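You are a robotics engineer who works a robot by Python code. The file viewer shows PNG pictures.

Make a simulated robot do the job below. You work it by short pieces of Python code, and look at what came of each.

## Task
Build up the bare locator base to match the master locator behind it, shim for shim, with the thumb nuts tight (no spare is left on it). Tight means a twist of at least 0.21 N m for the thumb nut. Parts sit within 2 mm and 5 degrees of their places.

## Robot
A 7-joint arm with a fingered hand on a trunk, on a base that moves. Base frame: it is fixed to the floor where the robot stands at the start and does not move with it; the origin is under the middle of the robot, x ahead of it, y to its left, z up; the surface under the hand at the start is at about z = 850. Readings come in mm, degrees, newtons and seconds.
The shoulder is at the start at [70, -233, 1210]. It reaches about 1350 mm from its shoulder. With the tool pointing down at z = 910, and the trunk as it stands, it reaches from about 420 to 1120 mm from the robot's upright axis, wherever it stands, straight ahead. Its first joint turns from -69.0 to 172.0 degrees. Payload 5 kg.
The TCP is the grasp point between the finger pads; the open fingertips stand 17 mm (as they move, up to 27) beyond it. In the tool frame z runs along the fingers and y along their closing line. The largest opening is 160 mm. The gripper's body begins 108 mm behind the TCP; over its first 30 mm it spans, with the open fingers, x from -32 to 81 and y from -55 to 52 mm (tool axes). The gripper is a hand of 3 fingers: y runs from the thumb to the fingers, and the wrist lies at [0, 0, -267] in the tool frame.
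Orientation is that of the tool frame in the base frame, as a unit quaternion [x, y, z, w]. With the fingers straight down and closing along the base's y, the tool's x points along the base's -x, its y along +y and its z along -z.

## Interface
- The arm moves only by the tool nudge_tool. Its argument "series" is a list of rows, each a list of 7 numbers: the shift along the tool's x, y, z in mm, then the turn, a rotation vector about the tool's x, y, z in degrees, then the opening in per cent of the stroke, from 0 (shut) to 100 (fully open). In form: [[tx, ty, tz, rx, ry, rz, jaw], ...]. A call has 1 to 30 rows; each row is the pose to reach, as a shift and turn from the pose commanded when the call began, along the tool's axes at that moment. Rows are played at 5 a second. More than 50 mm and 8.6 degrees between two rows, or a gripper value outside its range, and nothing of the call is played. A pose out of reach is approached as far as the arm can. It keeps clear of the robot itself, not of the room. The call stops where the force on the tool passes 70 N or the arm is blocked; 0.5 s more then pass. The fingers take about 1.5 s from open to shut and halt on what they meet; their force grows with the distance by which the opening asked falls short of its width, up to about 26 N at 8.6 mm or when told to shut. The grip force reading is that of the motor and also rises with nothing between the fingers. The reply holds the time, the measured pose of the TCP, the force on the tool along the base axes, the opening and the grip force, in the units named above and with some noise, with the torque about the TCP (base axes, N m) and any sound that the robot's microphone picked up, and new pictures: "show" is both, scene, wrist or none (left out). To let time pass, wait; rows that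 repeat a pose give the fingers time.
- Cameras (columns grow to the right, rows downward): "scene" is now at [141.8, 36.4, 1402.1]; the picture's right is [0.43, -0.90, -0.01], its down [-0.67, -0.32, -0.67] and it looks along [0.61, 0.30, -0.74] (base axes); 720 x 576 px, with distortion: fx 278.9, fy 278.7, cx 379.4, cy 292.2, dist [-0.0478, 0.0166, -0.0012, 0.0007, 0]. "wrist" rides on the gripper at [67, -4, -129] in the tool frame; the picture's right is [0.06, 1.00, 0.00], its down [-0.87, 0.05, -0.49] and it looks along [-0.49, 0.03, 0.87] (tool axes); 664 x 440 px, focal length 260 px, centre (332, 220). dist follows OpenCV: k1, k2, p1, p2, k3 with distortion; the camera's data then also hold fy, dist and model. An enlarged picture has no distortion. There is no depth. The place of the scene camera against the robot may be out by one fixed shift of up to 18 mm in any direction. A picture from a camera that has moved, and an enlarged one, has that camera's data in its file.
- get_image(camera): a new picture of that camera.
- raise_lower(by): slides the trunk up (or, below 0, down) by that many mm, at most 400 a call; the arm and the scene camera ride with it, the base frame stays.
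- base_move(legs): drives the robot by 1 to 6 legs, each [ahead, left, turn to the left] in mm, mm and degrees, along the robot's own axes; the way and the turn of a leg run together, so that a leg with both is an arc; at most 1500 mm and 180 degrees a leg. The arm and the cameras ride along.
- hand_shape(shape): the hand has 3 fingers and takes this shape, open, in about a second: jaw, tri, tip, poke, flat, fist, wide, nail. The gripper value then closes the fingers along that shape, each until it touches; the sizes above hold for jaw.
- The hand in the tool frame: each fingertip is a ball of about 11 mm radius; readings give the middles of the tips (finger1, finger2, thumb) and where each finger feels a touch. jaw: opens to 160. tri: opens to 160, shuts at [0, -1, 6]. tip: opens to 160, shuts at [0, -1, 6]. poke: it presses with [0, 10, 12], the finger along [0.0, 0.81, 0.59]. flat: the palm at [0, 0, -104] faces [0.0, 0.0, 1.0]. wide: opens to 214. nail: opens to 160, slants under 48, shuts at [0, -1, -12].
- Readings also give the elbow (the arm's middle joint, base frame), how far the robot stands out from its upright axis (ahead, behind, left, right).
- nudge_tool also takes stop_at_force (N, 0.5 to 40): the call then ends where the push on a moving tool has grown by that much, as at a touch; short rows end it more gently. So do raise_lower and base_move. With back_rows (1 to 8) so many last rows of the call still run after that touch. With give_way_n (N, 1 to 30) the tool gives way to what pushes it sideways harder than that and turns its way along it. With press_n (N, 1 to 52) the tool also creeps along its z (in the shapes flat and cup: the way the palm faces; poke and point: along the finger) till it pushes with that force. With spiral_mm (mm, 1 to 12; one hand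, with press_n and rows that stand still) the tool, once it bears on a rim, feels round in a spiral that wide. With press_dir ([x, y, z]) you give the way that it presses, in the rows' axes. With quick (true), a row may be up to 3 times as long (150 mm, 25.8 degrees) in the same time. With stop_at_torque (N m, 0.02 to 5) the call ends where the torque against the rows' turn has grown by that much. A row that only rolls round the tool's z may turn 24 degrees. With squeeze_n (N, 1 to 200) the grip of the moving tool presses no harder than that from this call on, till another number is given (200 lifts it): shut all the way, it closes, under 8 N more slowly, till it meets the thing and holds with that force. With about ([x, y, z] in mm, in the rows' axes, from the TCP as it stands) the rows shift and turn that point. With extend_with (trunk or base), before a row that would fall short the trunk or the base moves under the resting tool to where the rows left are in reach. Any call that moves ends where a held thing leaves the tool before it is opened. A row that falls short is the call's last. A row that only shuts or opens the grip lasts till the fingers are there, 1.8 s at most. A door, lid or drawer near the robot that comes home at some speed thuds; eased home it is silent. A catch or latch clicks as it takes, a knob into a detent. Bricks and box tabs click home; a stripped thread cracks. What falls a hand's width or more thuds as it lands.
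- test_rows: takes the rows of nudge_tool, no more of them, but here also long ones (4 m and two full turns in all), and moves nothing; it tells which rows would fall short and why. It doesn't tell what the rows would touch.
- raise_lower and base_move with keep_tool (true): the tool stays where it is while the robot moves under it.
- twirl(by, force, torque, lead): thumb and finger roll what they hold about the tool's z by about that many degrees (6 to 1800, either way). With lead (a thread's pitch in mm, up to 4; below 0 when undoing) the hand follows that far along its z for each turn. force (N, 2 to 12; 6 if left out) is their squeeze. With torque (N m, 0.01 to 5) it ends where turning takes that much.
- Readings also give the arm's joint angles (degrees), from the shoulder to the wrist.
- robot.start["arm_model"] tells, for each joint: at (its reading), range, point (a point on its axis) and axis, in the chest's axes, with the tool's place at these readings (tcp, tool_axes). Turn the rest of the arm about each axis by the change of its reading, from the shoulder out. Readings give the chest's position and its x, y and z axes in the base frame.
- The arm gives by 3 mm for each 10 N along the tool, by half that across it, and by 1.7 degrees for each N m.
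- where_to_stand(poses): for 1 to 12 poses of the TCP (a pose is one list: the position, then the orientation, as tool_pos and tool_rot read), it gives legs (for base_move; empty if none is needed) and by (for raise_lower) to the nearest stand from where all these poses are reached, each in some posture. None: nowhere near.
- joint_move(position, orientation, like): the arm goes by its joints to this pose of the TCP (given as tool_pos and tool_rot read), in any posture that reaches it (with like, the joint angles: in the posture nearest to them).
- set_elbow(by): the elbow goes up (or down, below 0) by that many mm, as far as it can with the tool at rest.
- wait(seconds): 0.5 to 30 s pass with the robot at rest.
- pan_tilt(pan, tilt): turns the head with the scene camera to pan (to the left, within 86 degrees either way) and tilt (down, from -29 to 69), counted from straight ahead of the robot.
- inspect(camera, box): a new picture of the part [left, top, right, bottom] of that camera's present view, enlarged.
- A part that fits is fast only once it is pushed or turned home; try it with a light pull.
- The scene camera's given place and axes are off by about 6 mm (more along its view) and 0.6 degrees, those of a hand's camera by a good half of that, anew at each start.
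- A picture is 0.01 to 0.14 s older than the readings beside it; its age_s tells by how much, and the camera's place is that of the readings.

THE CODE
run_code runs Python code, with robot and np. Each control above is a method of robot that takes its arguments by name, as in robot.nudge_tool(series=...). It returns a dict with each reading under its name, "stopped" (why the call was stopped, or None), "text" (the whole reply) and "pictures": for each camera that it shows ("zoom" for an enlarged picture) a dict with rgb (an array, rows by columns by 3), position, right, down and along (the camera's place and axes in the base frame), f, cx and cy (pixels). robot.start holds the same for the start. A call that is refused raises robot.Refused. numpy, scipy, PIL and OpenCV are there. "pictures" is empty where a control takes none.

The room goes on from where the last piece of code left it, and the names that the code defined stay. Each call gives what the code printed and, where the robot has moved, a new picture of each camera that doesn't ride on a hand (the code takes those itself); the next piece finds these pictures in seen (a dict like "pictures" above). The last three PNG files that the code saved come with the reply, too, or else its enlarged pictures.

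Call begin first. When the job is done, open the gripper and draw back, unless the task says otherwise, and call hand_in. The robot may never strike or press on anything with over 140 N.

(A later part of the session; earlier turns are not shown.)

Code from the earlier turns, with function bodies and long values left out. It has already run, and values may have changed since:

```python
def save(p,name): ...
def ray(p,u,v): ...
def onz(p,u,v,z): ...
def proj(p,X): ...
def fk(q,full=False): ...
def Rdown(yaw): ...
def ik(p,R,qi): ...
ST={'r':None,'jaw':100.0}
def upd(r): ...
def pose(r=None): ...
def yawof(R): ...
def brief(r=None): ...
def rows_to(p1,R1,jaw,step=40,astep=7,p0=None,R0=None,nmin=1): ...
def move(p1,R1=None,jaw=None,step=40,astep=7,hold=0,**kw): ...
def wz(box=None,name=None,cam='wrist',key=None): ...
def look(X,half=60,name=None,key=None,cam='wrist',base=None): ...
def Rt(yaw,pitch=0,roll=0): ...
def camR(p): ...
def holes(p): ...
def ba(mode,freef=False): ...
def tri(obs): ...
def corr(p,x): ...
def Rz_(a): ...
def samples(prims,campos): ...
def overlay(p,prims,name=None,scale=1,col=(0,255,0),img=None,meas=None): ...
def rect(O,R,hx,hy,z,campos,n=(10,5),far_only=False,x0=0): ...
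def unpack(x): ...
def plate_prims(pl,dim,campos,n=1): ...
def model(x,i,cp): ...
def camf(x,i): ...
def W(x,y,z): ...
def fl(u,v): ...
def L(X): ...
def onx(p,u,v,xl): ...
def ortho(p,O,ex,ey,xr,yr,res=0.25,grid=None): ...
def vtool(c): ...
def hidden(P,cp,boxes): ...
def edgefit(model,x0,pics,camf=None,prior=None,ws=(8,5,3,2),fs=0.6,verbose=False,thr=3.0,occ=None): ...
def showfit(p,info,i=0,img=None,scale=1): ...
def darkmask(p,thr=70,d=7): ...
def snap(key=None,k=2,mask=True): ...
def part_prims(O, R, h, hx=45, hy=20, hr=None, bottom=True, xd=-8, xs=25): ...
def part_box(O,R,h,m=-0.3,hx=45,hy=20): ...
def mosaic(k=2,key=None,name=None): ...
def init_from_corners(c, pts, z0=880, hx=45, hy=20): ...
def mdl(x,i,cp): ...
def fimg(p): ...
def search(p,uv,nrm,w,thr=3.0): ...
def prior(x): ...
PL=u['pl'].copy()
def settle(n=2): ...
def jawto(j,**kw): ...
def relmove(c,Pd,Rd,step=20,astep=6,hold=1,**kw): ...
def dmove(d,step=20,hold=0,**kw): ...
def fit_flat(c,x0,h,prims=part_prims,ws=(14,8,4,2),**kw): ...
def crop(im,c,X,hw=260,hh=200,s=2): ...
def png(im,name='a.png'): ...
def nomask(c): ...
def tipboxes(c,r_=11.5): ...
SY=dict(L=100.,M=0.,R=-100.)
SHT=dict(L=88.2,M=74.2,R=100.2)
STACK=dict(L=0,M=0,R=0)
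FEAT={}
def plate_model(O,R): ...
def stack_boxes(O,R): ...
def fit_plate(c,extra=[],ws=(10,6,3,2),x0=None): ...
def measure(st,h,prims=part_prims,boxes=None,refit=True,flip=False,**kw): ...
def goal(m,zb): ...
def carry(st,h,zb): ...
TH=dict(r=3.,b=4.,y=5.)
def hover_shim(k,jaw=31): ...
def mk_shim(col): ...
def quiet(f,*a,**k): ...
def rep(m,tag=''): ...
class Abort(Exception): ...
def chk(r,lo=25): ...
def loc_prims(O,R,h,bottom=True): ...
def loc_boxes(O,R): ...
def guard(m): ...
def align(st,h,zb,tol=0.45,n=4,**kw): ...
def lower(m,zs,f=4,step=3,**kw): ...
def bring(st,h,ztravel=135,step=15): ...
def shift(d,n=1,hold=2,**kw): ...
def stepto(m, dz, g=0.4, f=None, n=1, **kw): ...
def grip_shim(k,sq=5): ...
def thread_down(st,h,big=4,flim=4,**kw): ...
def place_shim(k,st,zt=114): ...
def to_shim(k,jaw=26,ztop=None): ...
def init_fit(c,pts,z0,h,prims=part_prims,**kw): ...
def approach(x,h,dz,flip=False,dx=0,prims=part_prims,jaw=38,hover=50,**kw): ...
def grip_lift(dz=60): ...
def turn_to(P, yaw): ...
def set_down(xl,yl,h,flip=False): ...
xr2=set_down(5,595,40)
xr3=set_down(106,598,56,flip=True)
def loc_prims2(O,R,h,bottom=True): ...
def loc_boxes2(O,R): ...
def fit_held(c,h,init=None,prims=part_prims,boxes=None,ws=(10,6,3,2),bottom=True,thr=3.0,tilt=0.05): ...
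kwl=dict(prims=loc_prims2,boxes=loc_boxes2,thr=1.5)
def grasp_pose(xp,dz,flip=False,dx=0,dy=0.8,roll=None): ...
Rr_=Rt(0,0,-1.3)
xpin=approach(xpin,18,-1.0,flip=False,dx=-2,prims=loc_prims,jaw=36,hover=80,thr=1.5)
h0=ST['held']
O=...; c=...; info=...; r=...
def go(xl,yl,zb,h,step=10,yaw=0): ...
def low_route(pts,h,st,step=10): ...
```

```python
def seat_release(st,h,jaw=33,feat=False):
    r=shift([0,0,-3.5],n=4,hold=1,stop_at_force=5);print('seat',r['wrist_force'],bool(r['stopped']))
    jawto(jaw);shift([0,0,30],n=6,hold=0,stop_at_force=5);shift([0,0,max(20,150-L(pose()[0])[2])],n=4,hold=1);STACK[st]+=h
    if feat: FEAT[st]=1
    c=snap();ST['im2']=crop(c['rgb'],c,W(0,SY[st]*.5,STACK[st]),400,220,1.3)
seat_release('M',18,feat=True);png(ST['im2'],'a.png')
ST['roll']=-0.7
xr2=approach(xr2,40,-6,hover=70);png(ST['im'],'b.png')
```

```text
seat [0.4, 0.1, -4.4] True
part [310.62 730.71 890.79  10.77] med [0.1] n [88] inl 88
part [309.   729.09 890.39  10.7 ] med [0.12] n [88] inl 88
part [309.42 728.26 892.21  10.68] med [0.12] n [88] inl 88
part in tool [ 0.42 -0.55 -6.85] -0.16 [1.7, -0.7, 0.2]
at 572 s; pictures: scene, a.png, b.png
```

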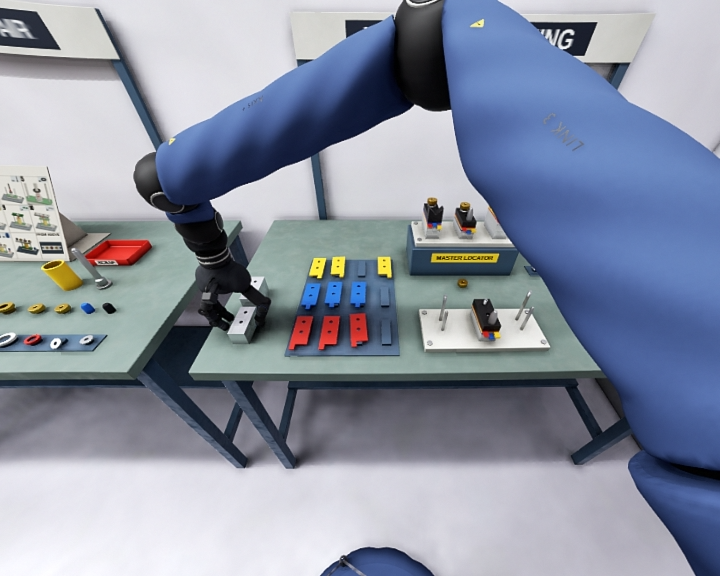

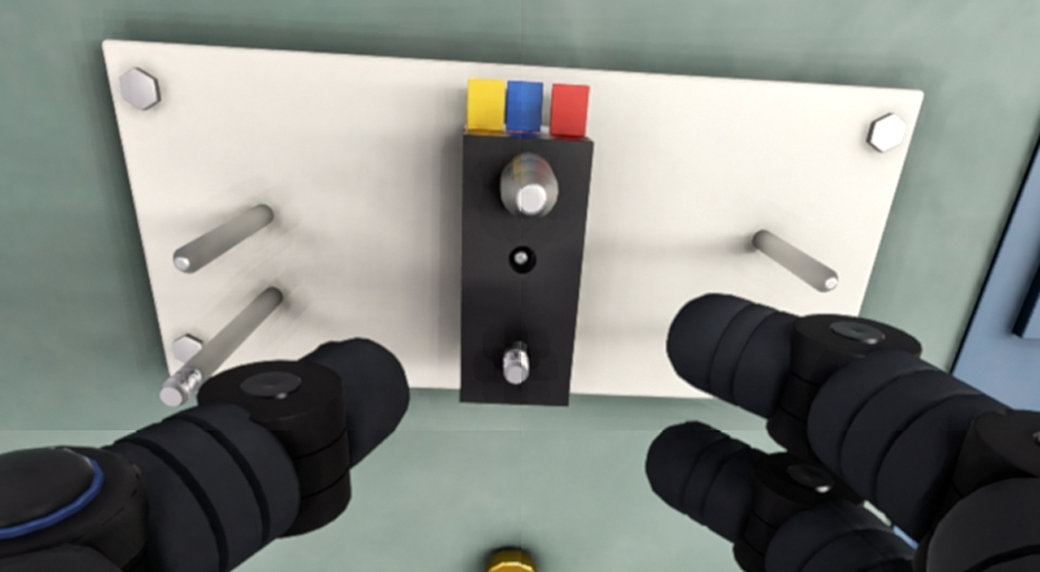

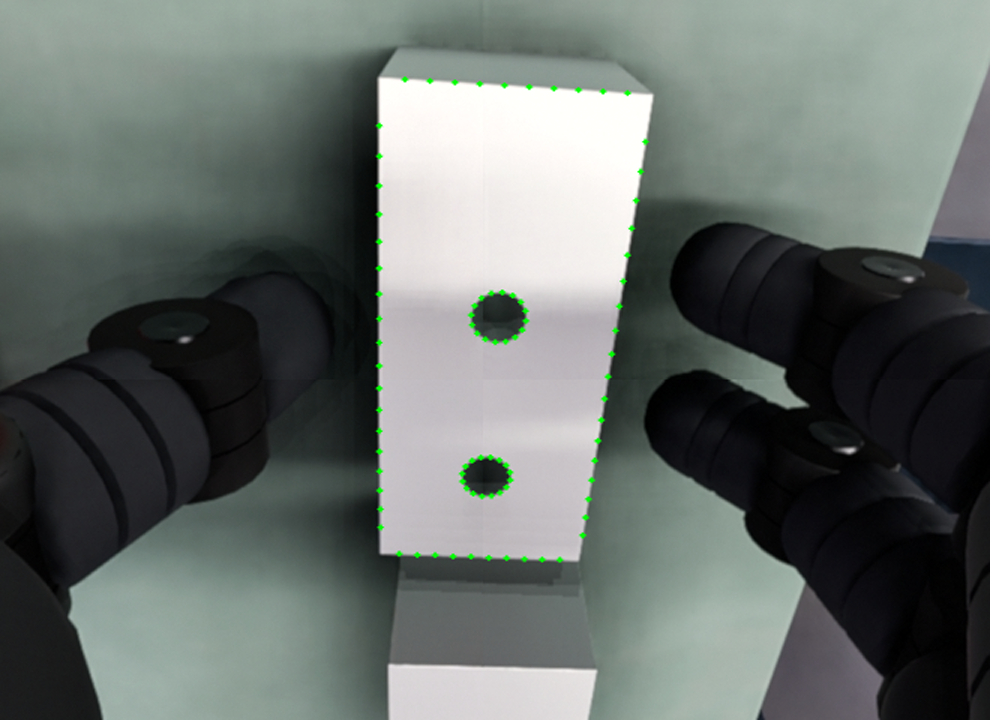

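```python
def take(h,**kw):
    h0=ST['held'];r=chk(jawto(0,squeeze_n=200));print('grip',r['opening'],r['gripper_force'],r.get('touch'))
    r=chk(shift([0,0,24],n=4));ST['F0']=np.array(r['mean force']);c=snap();O,Rr,info=fit_held(c,h,tilt=1.,**kw);print('weight',ST['F0'])
    ST['im']=crop(showfit(c,info),c,O,330,240,1.5)
take(40);low_route([(5,595,11),(5,500,11),(135,220,11),(135,100,11)],40,'L',step=12)
m=thread_down('L',40,flim=6,big=5,refit=False);png(ST['im'],'a.png')
seat_release('L',40);png(ST['im2'],'b.png')
```

```text
grip 37.2 25.7 [[14.8, 19.2, 5.9], [-15.1, 19.6, 5.9], [0.8, -20.4, 3.4]]
held [ 0.56  0.07 -7.09] rot [1.04 0.09 0.08] med [0.13] n [107] inl 107 sd [0.02 0.01 0.04 0.09 0.04 0.03]
weight [-0.33 -0.17 -3.81]
start z 97.4 stud [1.01 0.16] dowel [1.01 0.11] rot [-0.13  0.01  0.08] F [-0.5, -0.7, -3.9] held [ 0.56  0.07 -7.09]
step -4.70091 z 92.7 stud [0.6 0. ] dowel [ 0.6  -0.04] rot [-0.15  0.03  0.07] F [0.3, 0.5, -3.2] held [ 0.56  0.07 -7.09]
step -1.2 z 91.2 stud [-0.18  0.03] dowel [-0.18 -0.01] rot [0.43 0.06 0.07] F [0.4, 0.1, -3.6] held [ 0.56  0.07 -7.09]
step -1.3 z 90.2 stud [0.62 0.56] dowel [0.62 0.53] rot [ 0.18 -0.21  0.05] F [-0.6, -0.2, -4.0] held [ 0.56  0.07 -7.09]
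step -1.3 z 88.7 stud [0.22 0.34] dowel [0.22 0.31] rot [ 0.2  -0.2   0.06] F [-0.3, 0.6, -3.8] held [ 0.56  0.07 -7.09]
step -1.3 z 87.1 stud [0.4  0.92] dowel [0.4  0.87] rot [ 0.08 -0.15  0.09] F [0.1, -0.1, -3.1] held [ 0.56  0.07 -7.09]
step -1.3 z 86.1 stud [-0.65 -0.67] dowel [-0.65 -0.73] rot [-0.2  -0.15  0.11] F [-0.4, -0.6, -4.1] held [ 0.56  0.07 -7.09]
step -1.3 z 84.5 stud [-0.49 -0.7 ] dowel [-0.49 -0.75] rot [-0.2  -0.12  0.08] F [-0.1, 0.7, -3.5] held [ 0.56  0.07 -7.09]
step -5 z 79.2 stud [-0.32  0.22] dowel [-0.32  0.18] rot [-0.21 -0.08  0.07] F [0.1, -0.8, -4.1] held [ 0.56  0.07 -7.09]
step -5 z 75.1 stud [0.11 0.22] dowel [0.11 0.17] rot [0.25 0.27 0.09] F [0.0, 0.6, -4.0] held [ 0.56  0.07 -7.09]
step -5 z 70.0 stud [-0.63  0.11] dowel [-0.63  0.05] rot [0.26 0.23 0.1 ] F [0.7, -0.1, -3.1] held [ 0.56  0.07 -7.09]
step -5 z 64.1 stud [-0.43  0.12] dowel [-0.43  0.07] rot [0.19 0.21 0.09] F [-0.6, -0.6, -3.9] held [ 0.56  0.07 -7.09]
step -5 z 59.4 stud [ 0.44 -0.37] dowel [ 0.44 -0.14] rot [-0.23 -0.15 -0.39] F [-0.7, 0.5, -4.0] held [ 0.56  0.07 -7.09]
step -5 z 54.5 stud [ 0.41 -0.3 ] dowel [ 0.41 -0.36] rot [-0.14 -0.06  0.1 ] F [0.2, -0.3, -4.5] held [ 0.56  0.07 -7.09]
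step -5 z 49.9 stud [ 0.4  -0.31] dowel [ 0.4  -0.38] rot [-0.14 -0.08  0.12] F [-0.8, -1.0, -4.4] held [ 0.56  0.07 -7.09]
step -5 z 44.6 stud [-0.35  0.16] dowel [-0.35  0.1 ] rot [-0.19 -0.12  0.11] F [-0.4, -0.1, -3.6] held [ 0.56  0.07 -7.09]
step -5 z 39.4 stud [-0.05  0.22] dowel [-0.05  0.33] rot [ 0.18 -0.06 -0.19] F [0.3, 0.5, -2.6] held [ 0.56  0.07 -7.09]
step -5 z 34.0 stud [0.25 0.32] dowel [0.25 0.43] rot [ 0.16 -0.02 -0.19] F [0.3, 0.2, -2.5] held [ 0.56  0.07 -7.09]
step -5 z 29.6 stud [0.33 0.85] dowel [0.33 0.95] rot [ 0.11  0.01 -0.16] F [-0.8, -0.8, -3.6] held [ 0.56  0.07 -7.09]
step -5 z 24.3 stud [0.18 0.81] dowel [0.18 0.9 ] rot [ 0.15 -0.   -0.17] F [0.4, 0.8, -3.4] held [ 0.56  0.07 -7.09]
step -5 z 18.5 stud [-0.1   0.31] dowel [-0.1   0.39] rot [ 0.16  0.03 -0.15] F [0.4, -0.1, -4.3] held [ 0.56  0.07 -7.09]
step -5 z 14.3 stud [-0.24 -0.15] dowel [-0.24 -0.34] rot [-0.26 -0.01  0.32] F [0.9, 3.0, -1.6] held [ 0.56  0.07 -7.09]
step -5 z 9.0 stud [-0.19 -0.09] dowel [-0.19 -0.  ] rot [-0.24  0.1  -0.15] F [0.6, 1.2, -4.2] held [ 0.56  0.07 -7.09]
step -5 z 4.2 stud [-0.21 -0.03] dowel [-0.21  0.07] rot [-0.25  0.1  -0.17] F [1.2, 0.7, -4.5] held [ 0.56  0.07 -7.09]
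step -3.5247 z 1.5 stud [-0.31 -0.  ] dowel [-0.31 -0.13] rot [0.11 0.17 0.22] F [-0.9, 2.3, -0.9] held [ 0.56  0.07 -7.09]
seat [-0.1, -0.6, -0.3] True
at 615 s; pictures: scene, a.png, b.png
```

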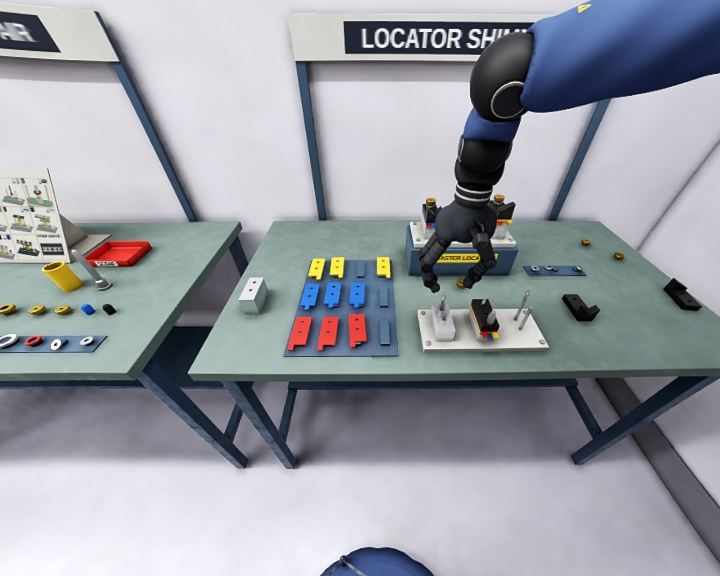

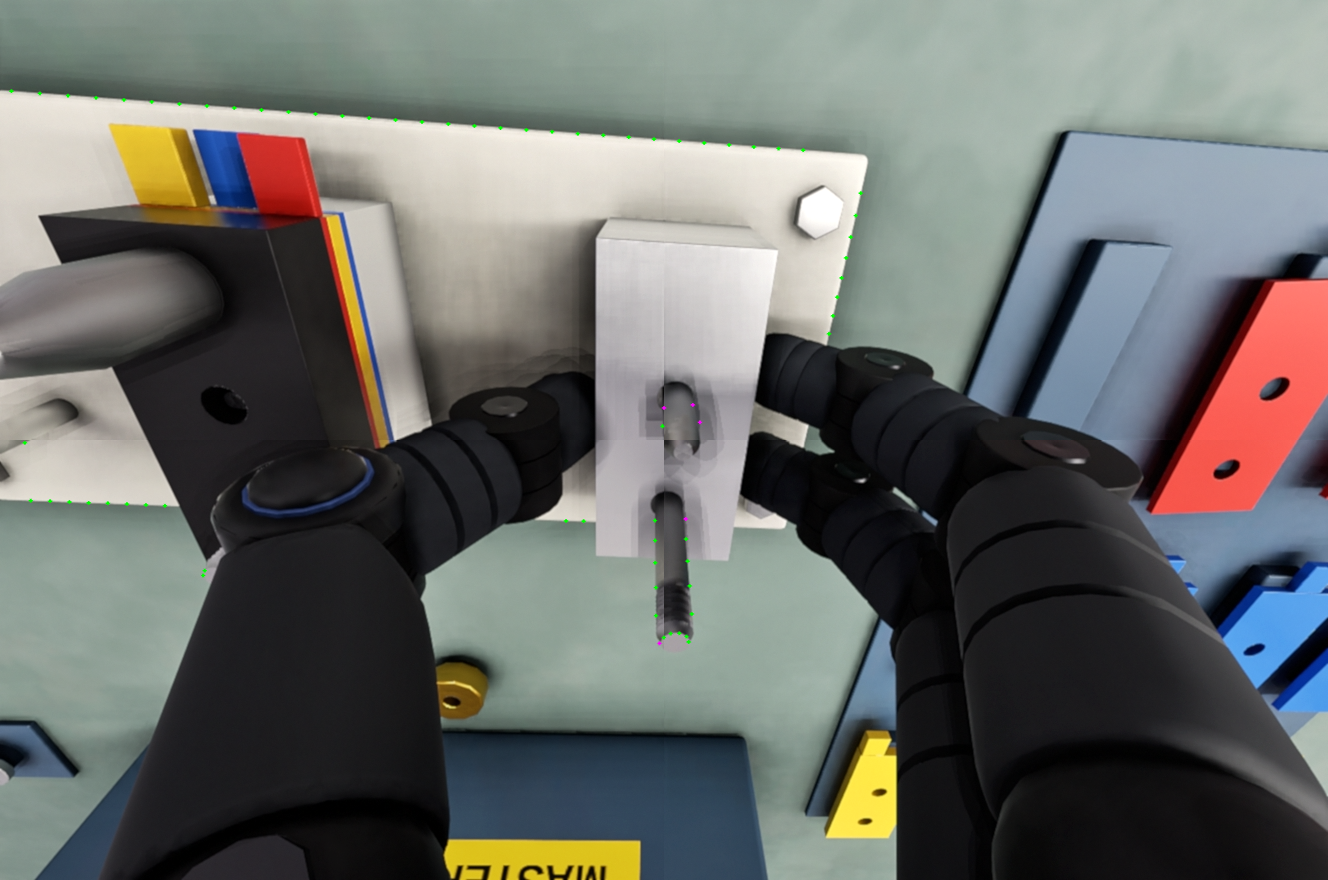

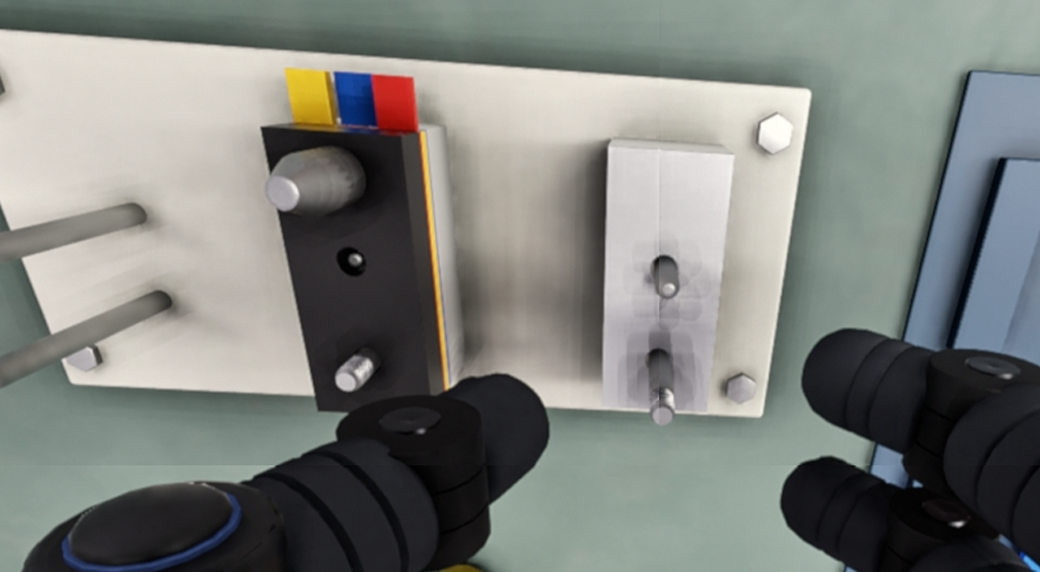

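```python
xr3=approach(xr3,56,-6,hover=60)
take(56);low_route([(106,598,11),(135,220,11),(130,-100,11)],56,'R',step=12);print(ST['r']['joint angles'])
m=thread_down('R',56,flim=7,big=5,refit=False);png(ST['im'],'a.png')
seat_release('R',56);png(ST['im2'],'b.png')
```

```text
part [409.84 752.01 907.31  11.09] med [0.09] n [88] inl 88
part [409.32 753.88 907.43  11.22] med [0.1] n [88] inl 88
part [410.62 751.28 907.49  11.1 ] med [0.08] n [88] inl 88
part in tool [ 0.45  1.32 -5.95] -0.06 [-0.2, 0.6, -0.2]
grip 37.2 26.4 [[15.5, 20.8, 5.3], [-15.0, 21.1, 5.2], [0.3, -19.4, 4.1]]
held [ 0.63  1.84 -6.06] rot [ 1.02 -0.29  0.2 ] med [0.11] n [104] inl 103 sd [0.02 0.01 0.04 0.07 0.03 0.03]
weight [-0.08  0.41 -4.97]
[135.5, 53.3, -126.8, 119.5, -78.3, 24.0, 59.0]
start z 109.6 stud [-0.32  1.42] dowel [-0.32  1.43] rot [ 0.31  0.47 -0.02] F [1.0, 0.4, -6.5] held [ 0.63  1.84 -6.06]
step -4.86282 z 104.2 stud [ 0.3  -0.29] dowel [ 0.3  -0.29] rot [-0.22  0.06 -0.01] F [0.3, 0.6, -5.8] held [ 0.63  1.84 -6.06]
step -1.2 z 103.1 stud [ 0.3  -0.39] dowel [ 0.3  -0.39] rot [-0.19  0.06  0.01] F [-0.4, -0.9, -5.3] held [ 0.63  1.84 -6.06]
step -1.3 z 101.9 stud [-0.58  0.57] dowel [-0.58  0.58] rot [-0.22  0.06 -0.01] F [-0.1, 0.1, -5.1] held [ 0.63  1.84 -6.06]
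step -1.3 z 100.8 stud [0.82 0.02] dowel [0.82 0.03] rot [-0.1  -0.41 -0.02] F [-0.1, 0.7, -5.7] held [ 0.63  1.84 -6.06]
step -1.3 z 99.7 stud [ 0.95 -0.  ] dowel [ 0.95 -0.  ] rot [-0.14 -0.36 -0.  ] F [0.9, 0.6, -3.8] held [ 0.63  1.84 -6.06]
step -1.3 z 98.3 stud [0.46 0.03] dowel [0.46 0.03] rot [-0.12  0.17  0.  ] F [-0.7, -0.4, -5.3] held [ 0.63  1.84 -6.06]
step -1.3 z 97.0 stud [ 0.25 -0.46] dowel [ 0.25 -0.46] rot [-0.01  0.15 -0.  ] F [-0.5, 0.0, -5.5] held [ 0.63  1.84 -6.06]
step -5 z 92.1 stud [-0.34 -0.77] dowel [-0.34 -0.76] rot [-0.13  0.2  -0.02] F [-0.2, -0.5, -5.4] held [ 0.63  1.84 -6.06]
step -5 z 87.7 stud [0.02 0.55] dowel [0.02 0.59] rot [ 0.37 -0.36 -0.06] F [-0.1, 0.2, -4.7] held [ 0.63  1.84 -6.06]
step -5 z 86.2 stud [-1.01  0.92] dowel [-1.   0.7] rot [ 0.32 -0.23  0.38] F [-1.7, -1.5, 5.7] held [ 0.63  1.84 -6.06]
Traceback (most recent call last):
  File "code68", line 4, in <module>
    m=thread_down('R',56,flim=7,big=5,refit=False);png(ST['im'],'a.png')
  File "code53", line 16, in thread_down
    if m['z']>STACK[st]+2.5 and np.linalg.norm(np.array(ST['r']['wrist_force'])-ST['F0'])>flim+1: raise Abort('force on the way down')
                                                                                                  ^^^^^^^^^^^^^^^^^^^^^^^^^^^^^^^^^^^^
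Abort: force on the way down
at 654 s; pictures: scene, 1683_zoom.png, 1684_zoom.png, 1685_zoom.png
```

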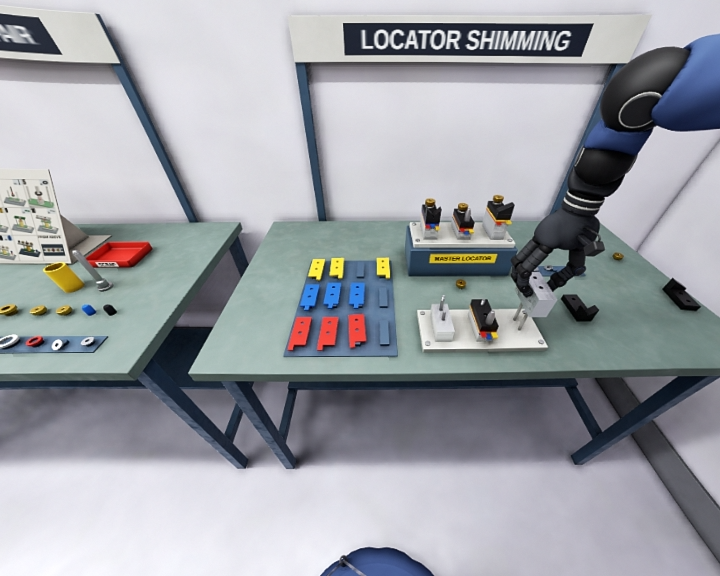

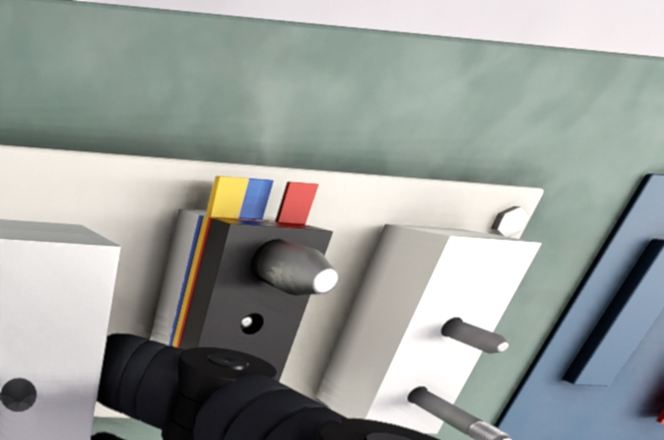

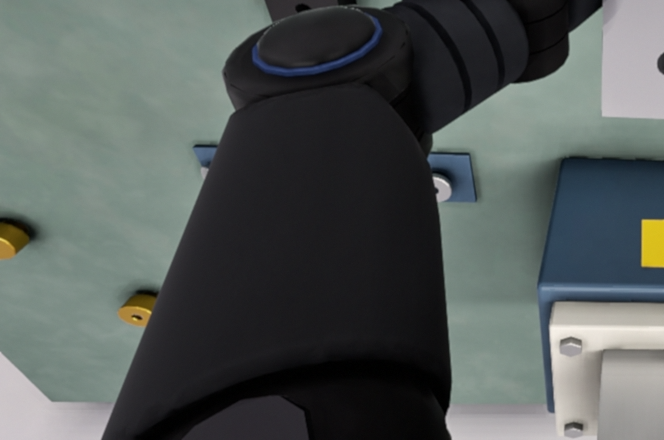

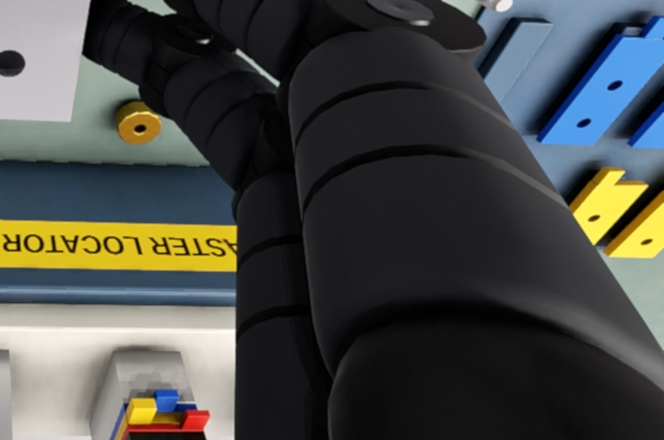

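```python
def force(): return np.array(ST['r']['wrist_force'])-ST['F0']
def slide_down(m,big=4,flim=4,**kw):
    st=m['st'];top=SHT[st];tries=0
    for i in range(80):
        if m['z']<STACK[st]+1.6: break
        crit=top-17<m['z']<top-9
        dz=1.5 if crit else big
        if m['z']>=top-9: dz=min(big,max(1.5,m['z']-(top-12)))
        m=stepto(m,-min(dz,m['z']-STACK[st]-0.7),n=2 if dz>2 else 1,**kw)
        if m['z']>STACK[st]+2.5 and np.linalg.norm(force())>flim:
            tries+=1
            if tries>4: raise Abort('force on the way down')
            if force()[2]>flim*.6: m=stepto(m,1.0+0.3*force()[2],g=0.6,**kw)
    return m
m=ST['m'];m=stepto(m,4.5,g=0.6,n=2,refit=False);m=stepto(m,0,g=0.5,refit=False)
m=slide_down(m,big=5,flim=5,refit=False);png(ST['im'],'a.png')
seat_release('R',56);png(ST['im2'],'b.png')
```

```text
step 4.5 z 87.0 stud [0.37 0.1 ] dowel [0.37 0.13] rot [-0.1  -0.1  -0.05] F [-0.8, 1.2, -3.2] held [ 0.63  1.84 -6.06]
step 0 z 87.2 stud [0.41 0.2 ] dowel [0.41 0.22] rot [-0.09 -0.08 -0.04] F [-1.0, 0.7, -3.3] held [ 0.63  1.84 -6.06]
step -1.5 z 87.1 stud [ 0.2 -0.5] dowel [ 0.2  -0.46] rot [-0.09 -0.15 -0.07] F [-1.3, 0.4, -2.2] held [ 0.63  1.84 -6.06]
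step -1.5 z 86.8 stud [-0.57 -0.14] dowel [-0.57 -0.1 ] rot [-0.23  0.22 -0.06] F [-1.7, -0.8, 4.0] held [ 0.63  1.84 -6.06]
step 3.691 z 87.7 stud [-0.32  0.56] dowel [-0.32  0.59] rot [ 0.44  0.21 -0.06] F [-0.2, -0.5, -5.0] held [ 0.63  1.84 -6.06]
step -1.5 z 86.4 stud [ 1.27 -0.18] dowel [ 1.27 -0.15] rot [-0.06 -0.18 -0.06] F [-0.7, 0.4, -4.8] held [ 0.63  1.84 -6.06]
step -1.5 z 84.5 stud [0.72 0.07] dowel [0.72 0.1 ] rot [-0.07 -0.21 -0.05] F [-0.4, 0.3, -5.0] held [ 0.63  1.84 -6.06]
step -1.5 z 82.9 stud [-0.35 -0.24] dowel [-0.35 -0.2 ] rot [-0.05  0.27 -0.06] F [-0.1, -0.4, -4.5] held [ 0.63  1.84 -6.06]
step -5 z 77.2 stud [-0.24 -0.73] dowel [-0.24 -0.71] rot [ 0.12  0.34 -0.04] F [0.1, -0.1, -5.2] held [ 0.63  1.84 -6.06]
step -5 z 73.3 stud [-0.19  1.13] dowel [-0.19  0.92] rot [-0.21 -0.1   0.37] F [0.3, -2.5, -6.3] held [ 0.63  1.84 -6.06]
step -5 z 68.1 stud [0.   0.79] dowel [0.   0.57] rot [-0.06 -0.14  0.39] F [0.0, -0.6, -5.1] held [ 0.63  1.84 -6.06]
step -5 z 64.2 stud [0.19 0.43] dowel [0.19 0.49] rot [ 0.   -0.11 -0.1 ] F [-0.2, -0.4, -5.3] held [ 0.63  1.84 -6.06]
step -5 z 58.4 stud [-0.11  0.35] dowel [-0.11  0.4 ] rot [ 0.04 -0.05 -0.09] F [-0.7, 0.0, -5.1] held [ 0.63  1.84 -6.06]
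step -5 z 54.0 stud [0.5  0.31] dowel [0.5  0.37] rot [-0.04 -0.06 -0.09] F [-0.3, -0.2, -5.1] held [ 0.63  1.84 -6.06]
step -5 z 48.0 stud [-0.23  0.01] dowel [-0.23  0.06] rot [ 0.04 -0.13 -0.09] F [0.2, 0.2, -5.8] held [ 0.63  1.84 -6.06]
step -5 z 43.3 stud [0.1  0.39] dowel [0.1  0.44] rot [-0.03 -0.07 -0.09] F [0.0, 0.3, -4.9] held [ 0.63  1.84 -6.06]
step -5 z 37.9 stud [-0.15 -0.18] dowel [-0.15 -0.11] rot [-0.03 -0.02 -0.11] F [-0.1, 0.0, -6.6] held [ 0.63  1.84 -6.06]
step -5 z 32.5 stud [-0.14  0.75] dowel [-0.14  0.81] rot [ 0.02 -0.08 -0.1 ] F [-0.1, -0.7, -6.4] held [ 0.63  1.84 -6.06]
step -5 z 28.0 stud [0.15 0.12] dowel [0.15 0.16] rot [ 0.02 -0.1  -0.08] F [-0.3, 0.2, -5.0] held [ 0.63  1.84 -6.06]
step -5 z 22.7 stud [-0.14  0.07] dowel [-0.14 -0.05] rot [0.12 0.29 0.22] F [-0.4, 0.4, -5.6] held [ 0.63  1.84 -6.06]
step -5 z 17.5 stud [-0.15  0.11] dowel [-0.15 -0.02] rot [0.08 0.33 0.22] F [-0.3, 0.3, -5.9] held [ 0.63  1.84 -6.06]
step -5 z 12.3 stud [-0.24  0.11] dowel [-0.24 -0.02] rot [0.12 0.35 0.22] F [0.1, 0.7, -5.5] held [ 0.63  1.84 -6.06]
step -5 z 8.0 stud [0.15 0.11] dowel [ 0.15 -0.02] rot [ 0.13 -0.09  0.22] F [0.5, 0.6, -5.3] held [ 0.63  1.84 -6.06]
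step -5 z 2.8 stud [0.41 0.7 ] dowel [0.42 0.58] rot [ 0.11 -0.07  0.21] F [-0.2, -0.1, -5.8] held [ 0.63  1.84 -6.06]
step -2.05045 z 1.8 stud [0.37 0.09] dowel [0.37 0.24] rot [ 0.12 -0.05 -0.27] F [0.0, -1.6, -3.9] held [ 0.63  1.84 -6.06]
step -1.06412 z 1.7 stud [0.38 0.06] dowel [0.38 0.21] rot [ 0.09 -0.05 -0.27] F [0.6, 0.8, -1.6] held [ 0.63  1.84 -6.06]
step -1.007 z 1.4 stud [ 0.37 -0.47] dowel [ 0.37 -0.57] rot [-0.33 -0.    0.16] F [0.2, 0.9, 1.8] held [ 0.63  1.84 -6.06]
seat [0.3, 0.9, -3.4] True
at 680 s; pictures: scene, a.png, b.png
```

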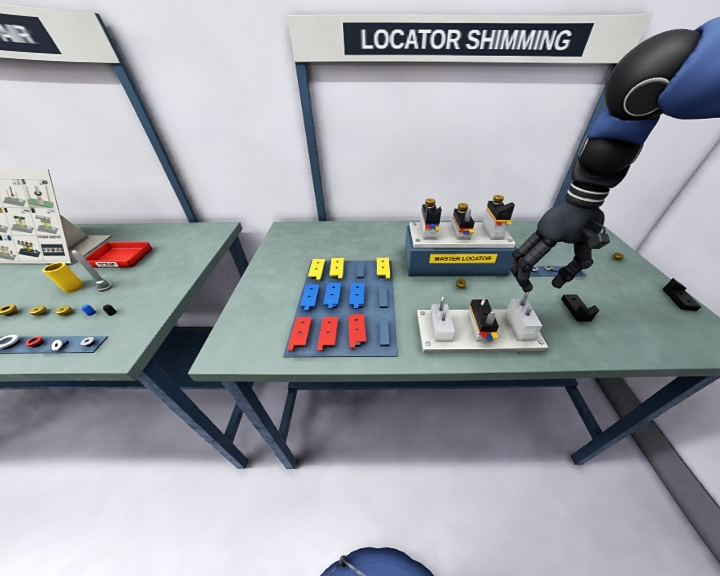

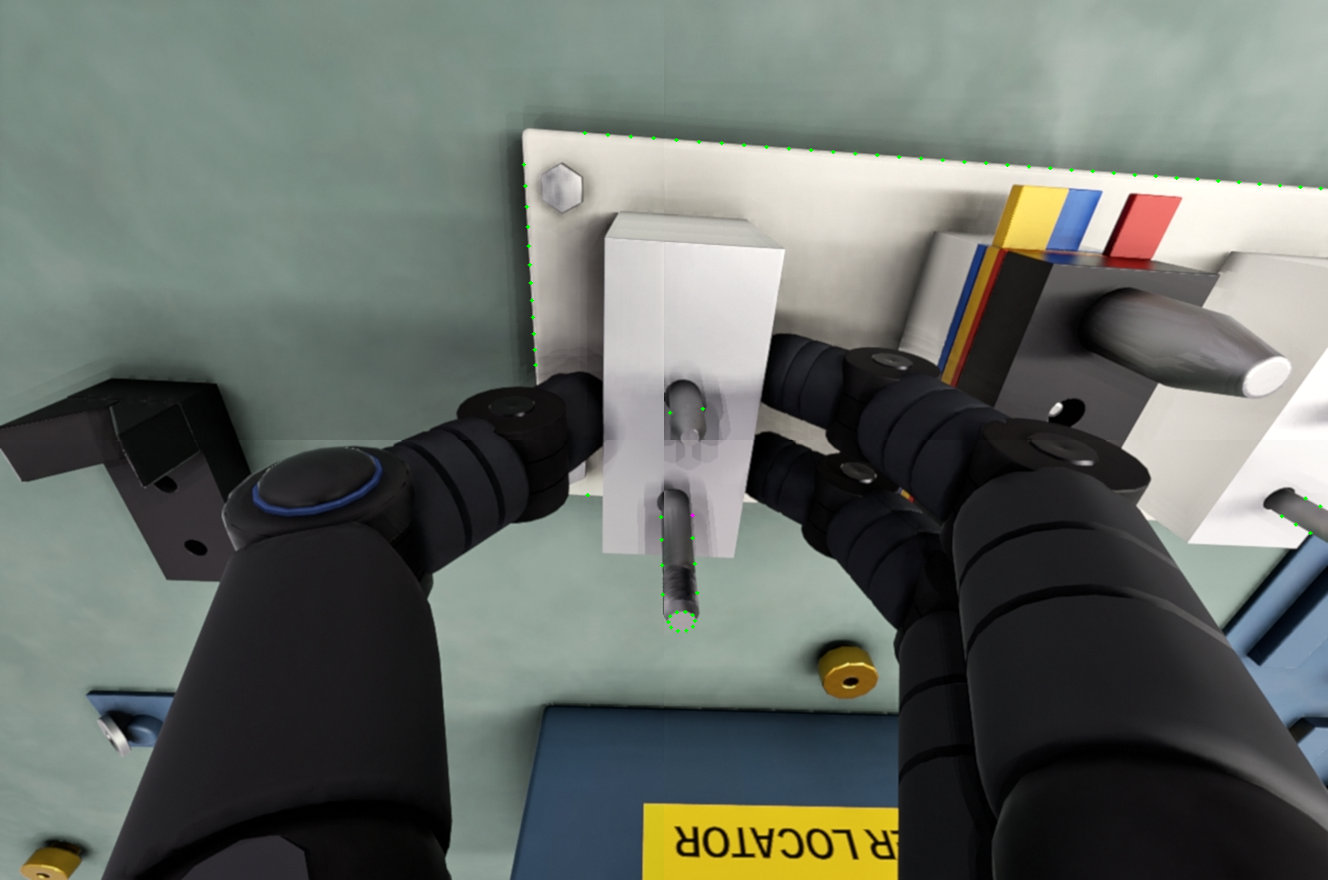

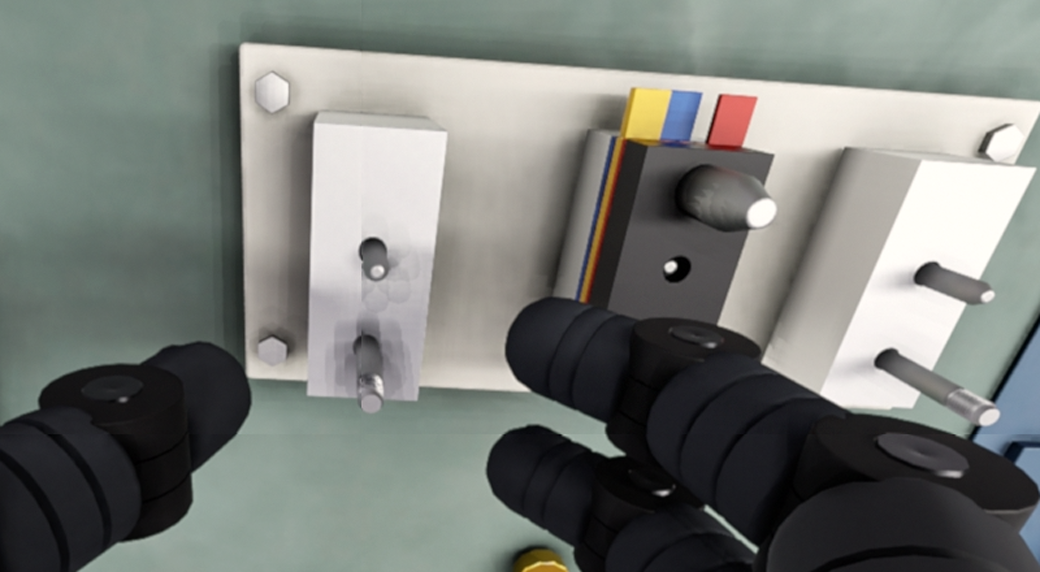

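```python
def thread_down(st,h,big=4,flim=4,**kw):
    top=SHT[st];m=quiet(measure,st,h,**kw);rep(m,'start');guard(m)
    m=stepto(m,top+4.5-m['z'],g=1.0,n=2,**kw)
    for i in range(7):
        if m['err']<0.6 and i>0 and m['z']<top+3.5: break
        m=stepto(m,np.clip(top+2.5-m['z'],-1.2,0.5),g=0.5,**kw)
    if m['err']>1.0: raise Abort('not aligned')
    for i in range(12):
        m=stepto(m,-1.3,**kw)
        if np.linalg.norm(force())>flim: raise Abort('force at the stud top')
        if m['z']<top-3: break
    return slide_down(m,big,flim,**kw)
def place_shim(k,st):
    h=TH[k[0]];kw=dict(prims=mk_shim(k[0]));ST['F0']=np.array([0,0,-.3])
    shift([0,0,10],n=2,hold=0);p=L(pose()[0])
    low_route([(135,max(p[1]-40,230),13),(135,SY[st],13)],h,st,step=12)
    m=thread_down(st,h,flim=3,**kw)
    jawto(25);shift([0,0,30],n=6,hold=0,stop_at_force=5);shift([0,0,max(20,140-L(pose()[0])[2])],n=4,hold=1);STACK[st]+=h
    c=snap();ST['im2']=crop(c['rgb'],c,W(0,SY[st],STACK[st]),250,200,1.5)
ST['roll']=0
upd(robot.hand_shape(shape='nail'));jawto(26)
move(W(100,200,150),Rt(10.6))
c,xp=to_shim('y2',ztop=-4.7);png(ST['im'],'a.png');print(grip_shim('y2'));png(ST['im'],'b.png')
```

```text
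part [598.65 570.55 868.38  13.15] med [0.07] n [98] inl 98
t=691 pos [598.  571.6 898.3] yaw 13.0 z-axis [0.002, -0.004, -1.0] F [-0.7, -0.1, 1.2] open 41.4 gf 0.1 stop None
[[15.4, 31.2, -11.5], [-14.8, 31.0, -11.6], [0.7, -33.8, -14.3]]
part [598.7  569.61 869.38  13.18] med [0.08] n [53] inl 53
part in tool [-0.29 -0.41 -4.99] 0.08 [0.5, 0.2, -1.2] None [98] [0.12]
shut 31.4 5.2 [0.8, 0.5, 0.8] [[15.4, 18.7, -2.2], [-15.5, 18.8, -1.7], [-0.2, -20.0, -1.6]]
held [-0.06 -0.47 -4.45] rot [-1.14  0.21 -0.13] med [0.08] n [67] inl 65 sd [0.05 0.02 0.09 0.2  0.07 0.04]
held [-0.07  0.43 -4.22] rot [ 1.24  0.14 -0.07] med [0.06] n [68] inl 66 sd [0.05 0.01 0.09 0.2  0.07 0.04]
31.2 [[14.9, 21.1, -1.1], [-14.6, 19.8, -0.5], [-0.3, -19.4, -2.4]]
0.9230137750352821
at 706 s; pictures: scene, a.png, b.png
```

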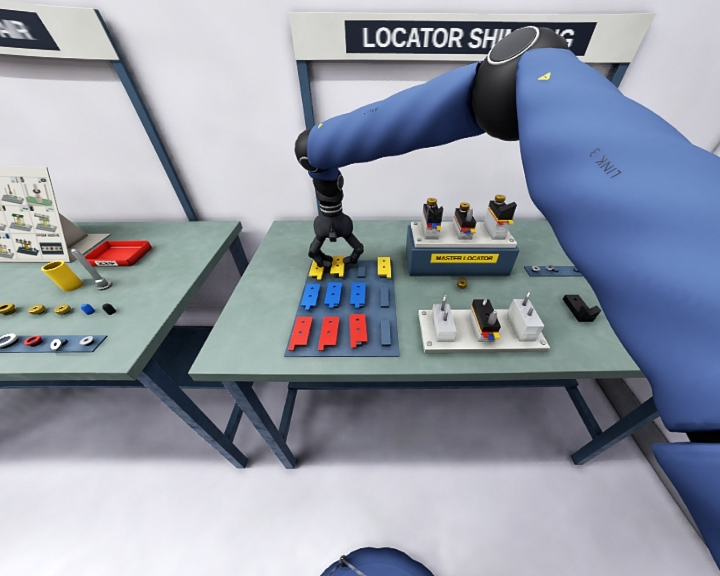

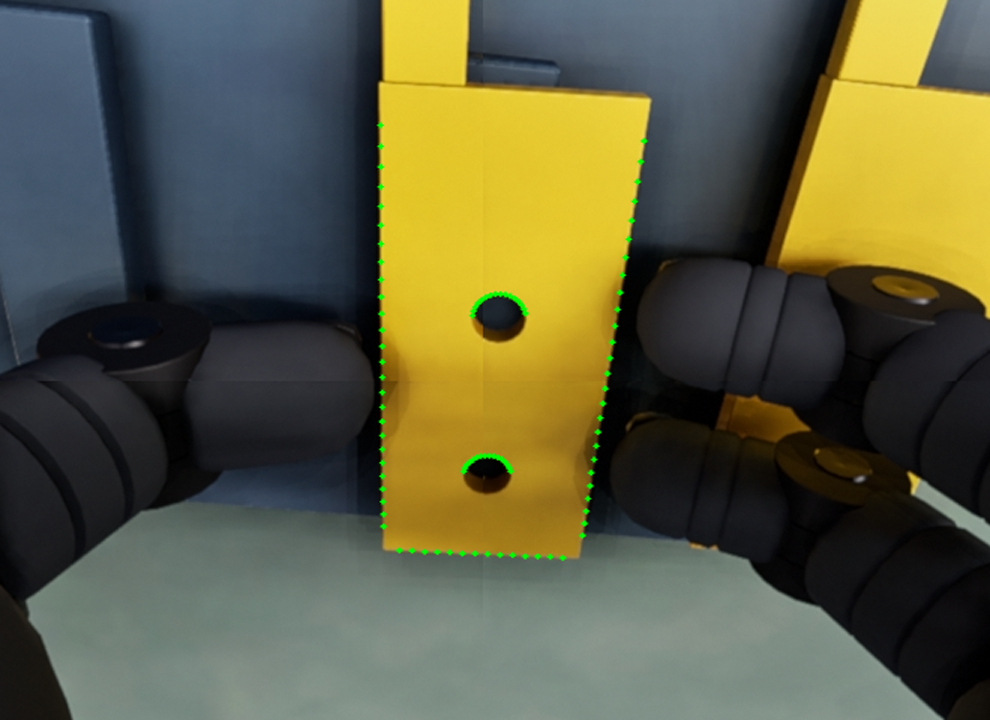

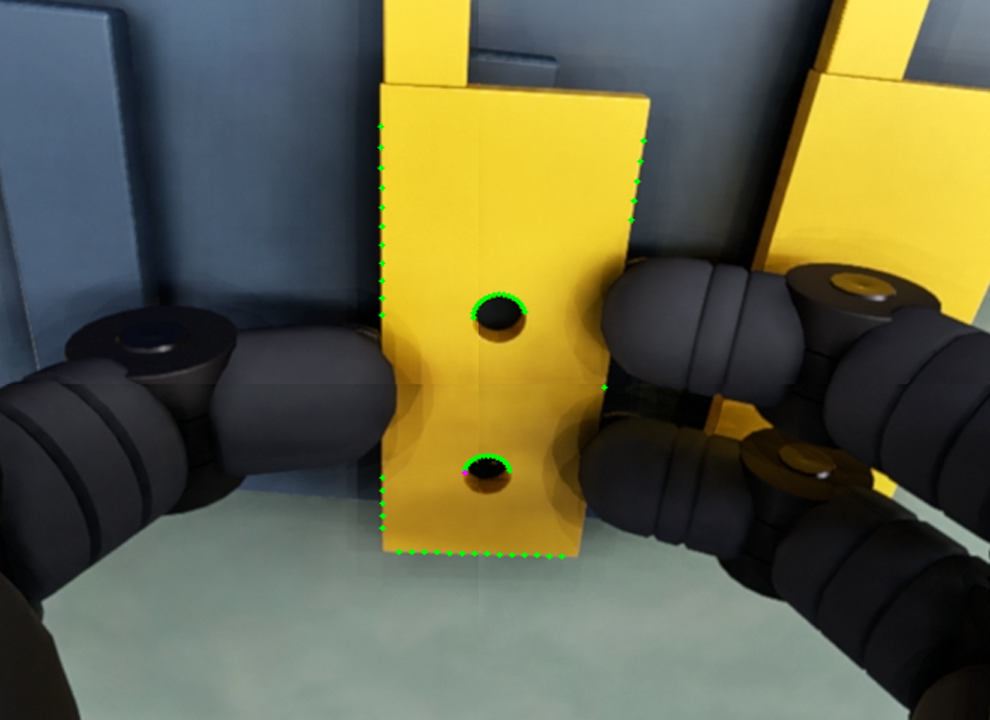

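```python
def holdtest(k,n=2):
    out=[]
    for i in range(n):
        t=ST['held'];chk(upd(robot.wait(seconds=4)));shift([6,0,0],hold=0);shift([-6,0,0],hold=2);c=snap();fit_held(c,TH[k[0]],prims=mk_shim(k[0]));out.append(np.linalg.norm(t[0]-ST['held'][0]))
    return out
o=holdtest('y2');print(o)
if max(o)<0.25: place_shim('y2','L');png(ST['im2'])
```

```text
held [-0.06  0.04 -4.04] rot [ 0.78  0.13 -0.1 ] med [0.05] n [68] inl 67 sd [0.05 0.01 0.09 0.2  0.07 0.03]
held [-0.06 -0.44 -4.18] rot [-1.05  0.12 -0.13] med [0.06] n [67] inl 64 sd [0.05 0.02 0.09 0.19 0.07 0.03]
[np.float64(0.4274872296212662), np.float64(0.4993446838103734)]
at 717 s; pictures: scene, 1911_zoom.png, 1912_zoom.png, 1913_zoom.png
```

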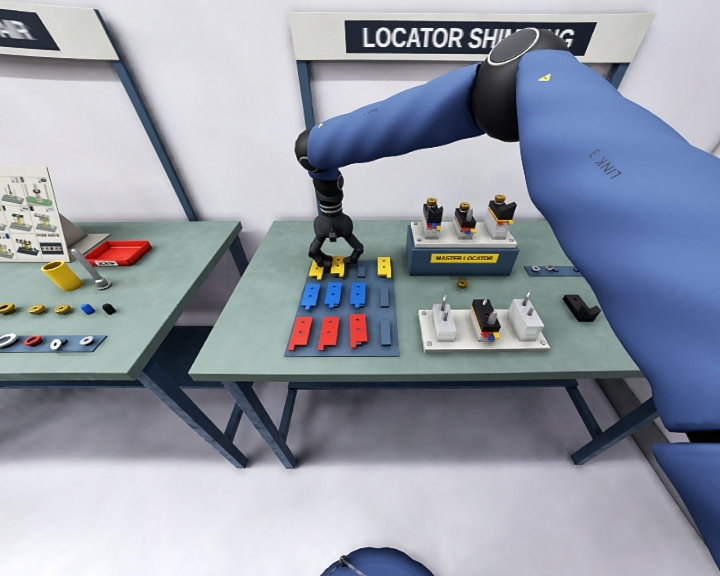

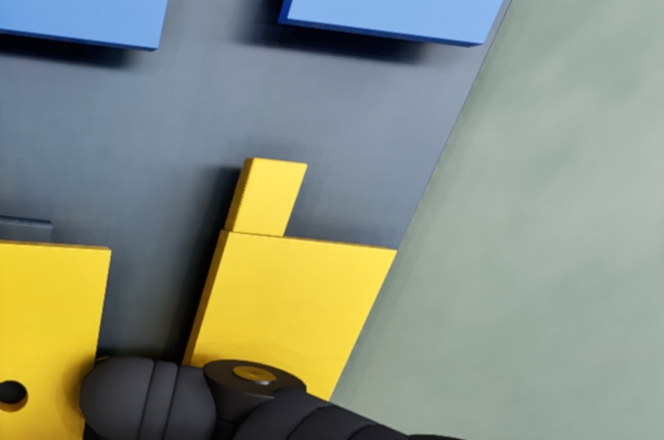

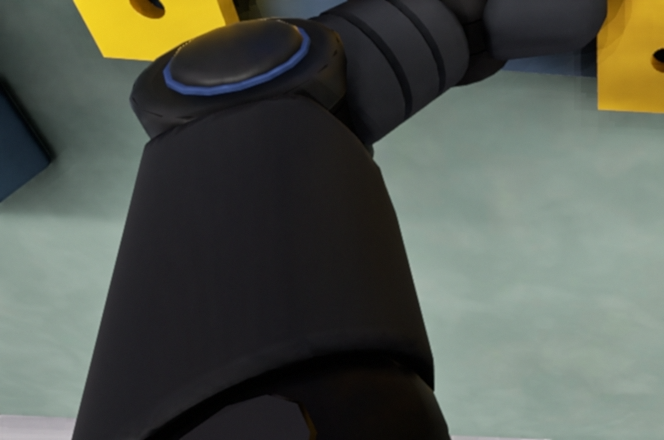

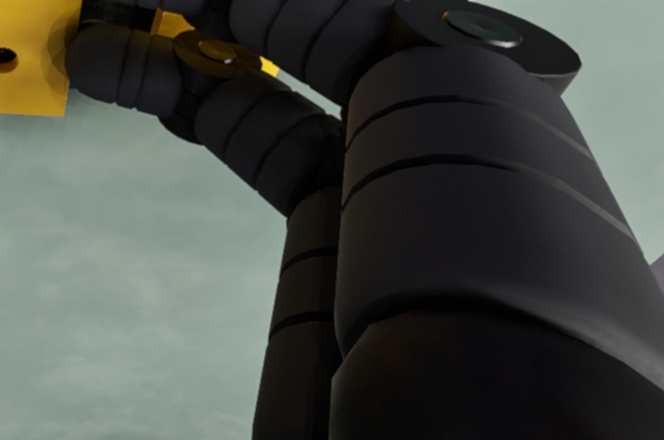

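```python
shift([-3,-6,0],n=2);shift([0,0,-4.5],n=3,hold=2);jawto(26);brief()
def regrip_pose(k,ztop,jaw=26):
    h=TH[k[0]];pr=mk_shim(k[0]);c=snap();P,R=vtool(c);xp=np.r_[P+R@ST['held'][0],yawof(R)];r=dict(stopped=None)
    for it in range(6):
        xp,info=quiet(fit_flat,c,xp,h,pr,ws=(10,6,3));xp,info=quiet(fit_flat,nomask(c),xp,h,pr,ws=(2,2));P,R=vtool(c);t=R.T@(xp[:3]-P)
        print('part in tool',t,round(xp[3]-yawof(R),2),ST['r']['wrist_force'],ST['r'].get('touch'),info['n'],info['med'])
        if r['stopped'] or (abs(t[2]-ztop)<0.35 and abs(t[1]+.3)<1.2) or it==5: break
        d=(t-[0,-0.3,ztop])*[.5,.5,.8];r=upd(robot.nudge_tool(series=[list(map(float,np.r_[d,0,0,0,jaw]))]*3,stop_at_force=2.5));c=snap()
    ST['held']=(t,R.T@Rz_(xp[3]))
regrip_pose('y2',-5.8);print(grip_shim('y2'));o=holdtest('y2',2);print(o);png(ST['im'])
```

```text
t=720 pos [597.5 564.5 864.7] yaw 13.1 z-axis [0.006, -0.001, -1.0] F [-0.3, 0.0, 1.2] open 39.6 gf 0.0 stop None
part in tool [-0.08 -0.28 -3.77] 0.09 [-0.3, 0.0, 1.2] None [98] [0.08]
part in tool [ 0.04 -0.59 -5.75] 0.1 [0.2, 0.4, 0.0] None [98] [0.09]
shut 31.1 4.8 [-0.3, -0.1, 1.0] [[15.4, 19.3, -3.1], [-16.3, 18.8, -1.9], [0.3, -21.4, -2.3]]
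held [ 0.14 -0.18 -5.1 ] rot [ 0.65  0.14 -0.16] med [0.07] n [67] inl 65 sd [0.05 0.01 0.09 0.2  0.07 0.03]
held [ 0.14  0.92 -5.3 ] rot [ 3.35 -0.29 -0.17] med [0.05] n [68] inl 66 sd [0.05 0.01 0.09 0.19 0.07 0.04]
31.5 [[15.6, 19.6, -1.1], [-15.2, 20.0, -0.7], [-0.3, -21.2, -2.5]]
1.1183104667650106
held [ 0.15 -0.24 -4.78] rot [ 1.27 -0.07 -0.1 ] med [0.08] n [68] inl 68 sd [0.05 0.01 0.09 0.19 0.07 0.03]
held [ 0.15 -0.24 -4.79] rot [ 1.28 -0.06 -0.1 ] med [0.08] n [68] inl 67 sd [0.05 0.01 0.09 0.19 0.07 0.03]
[np.float64(1.2728738494467478), np.float64(0.0037480031078757567)]
at 743 s; pictures: scene, a.png
```

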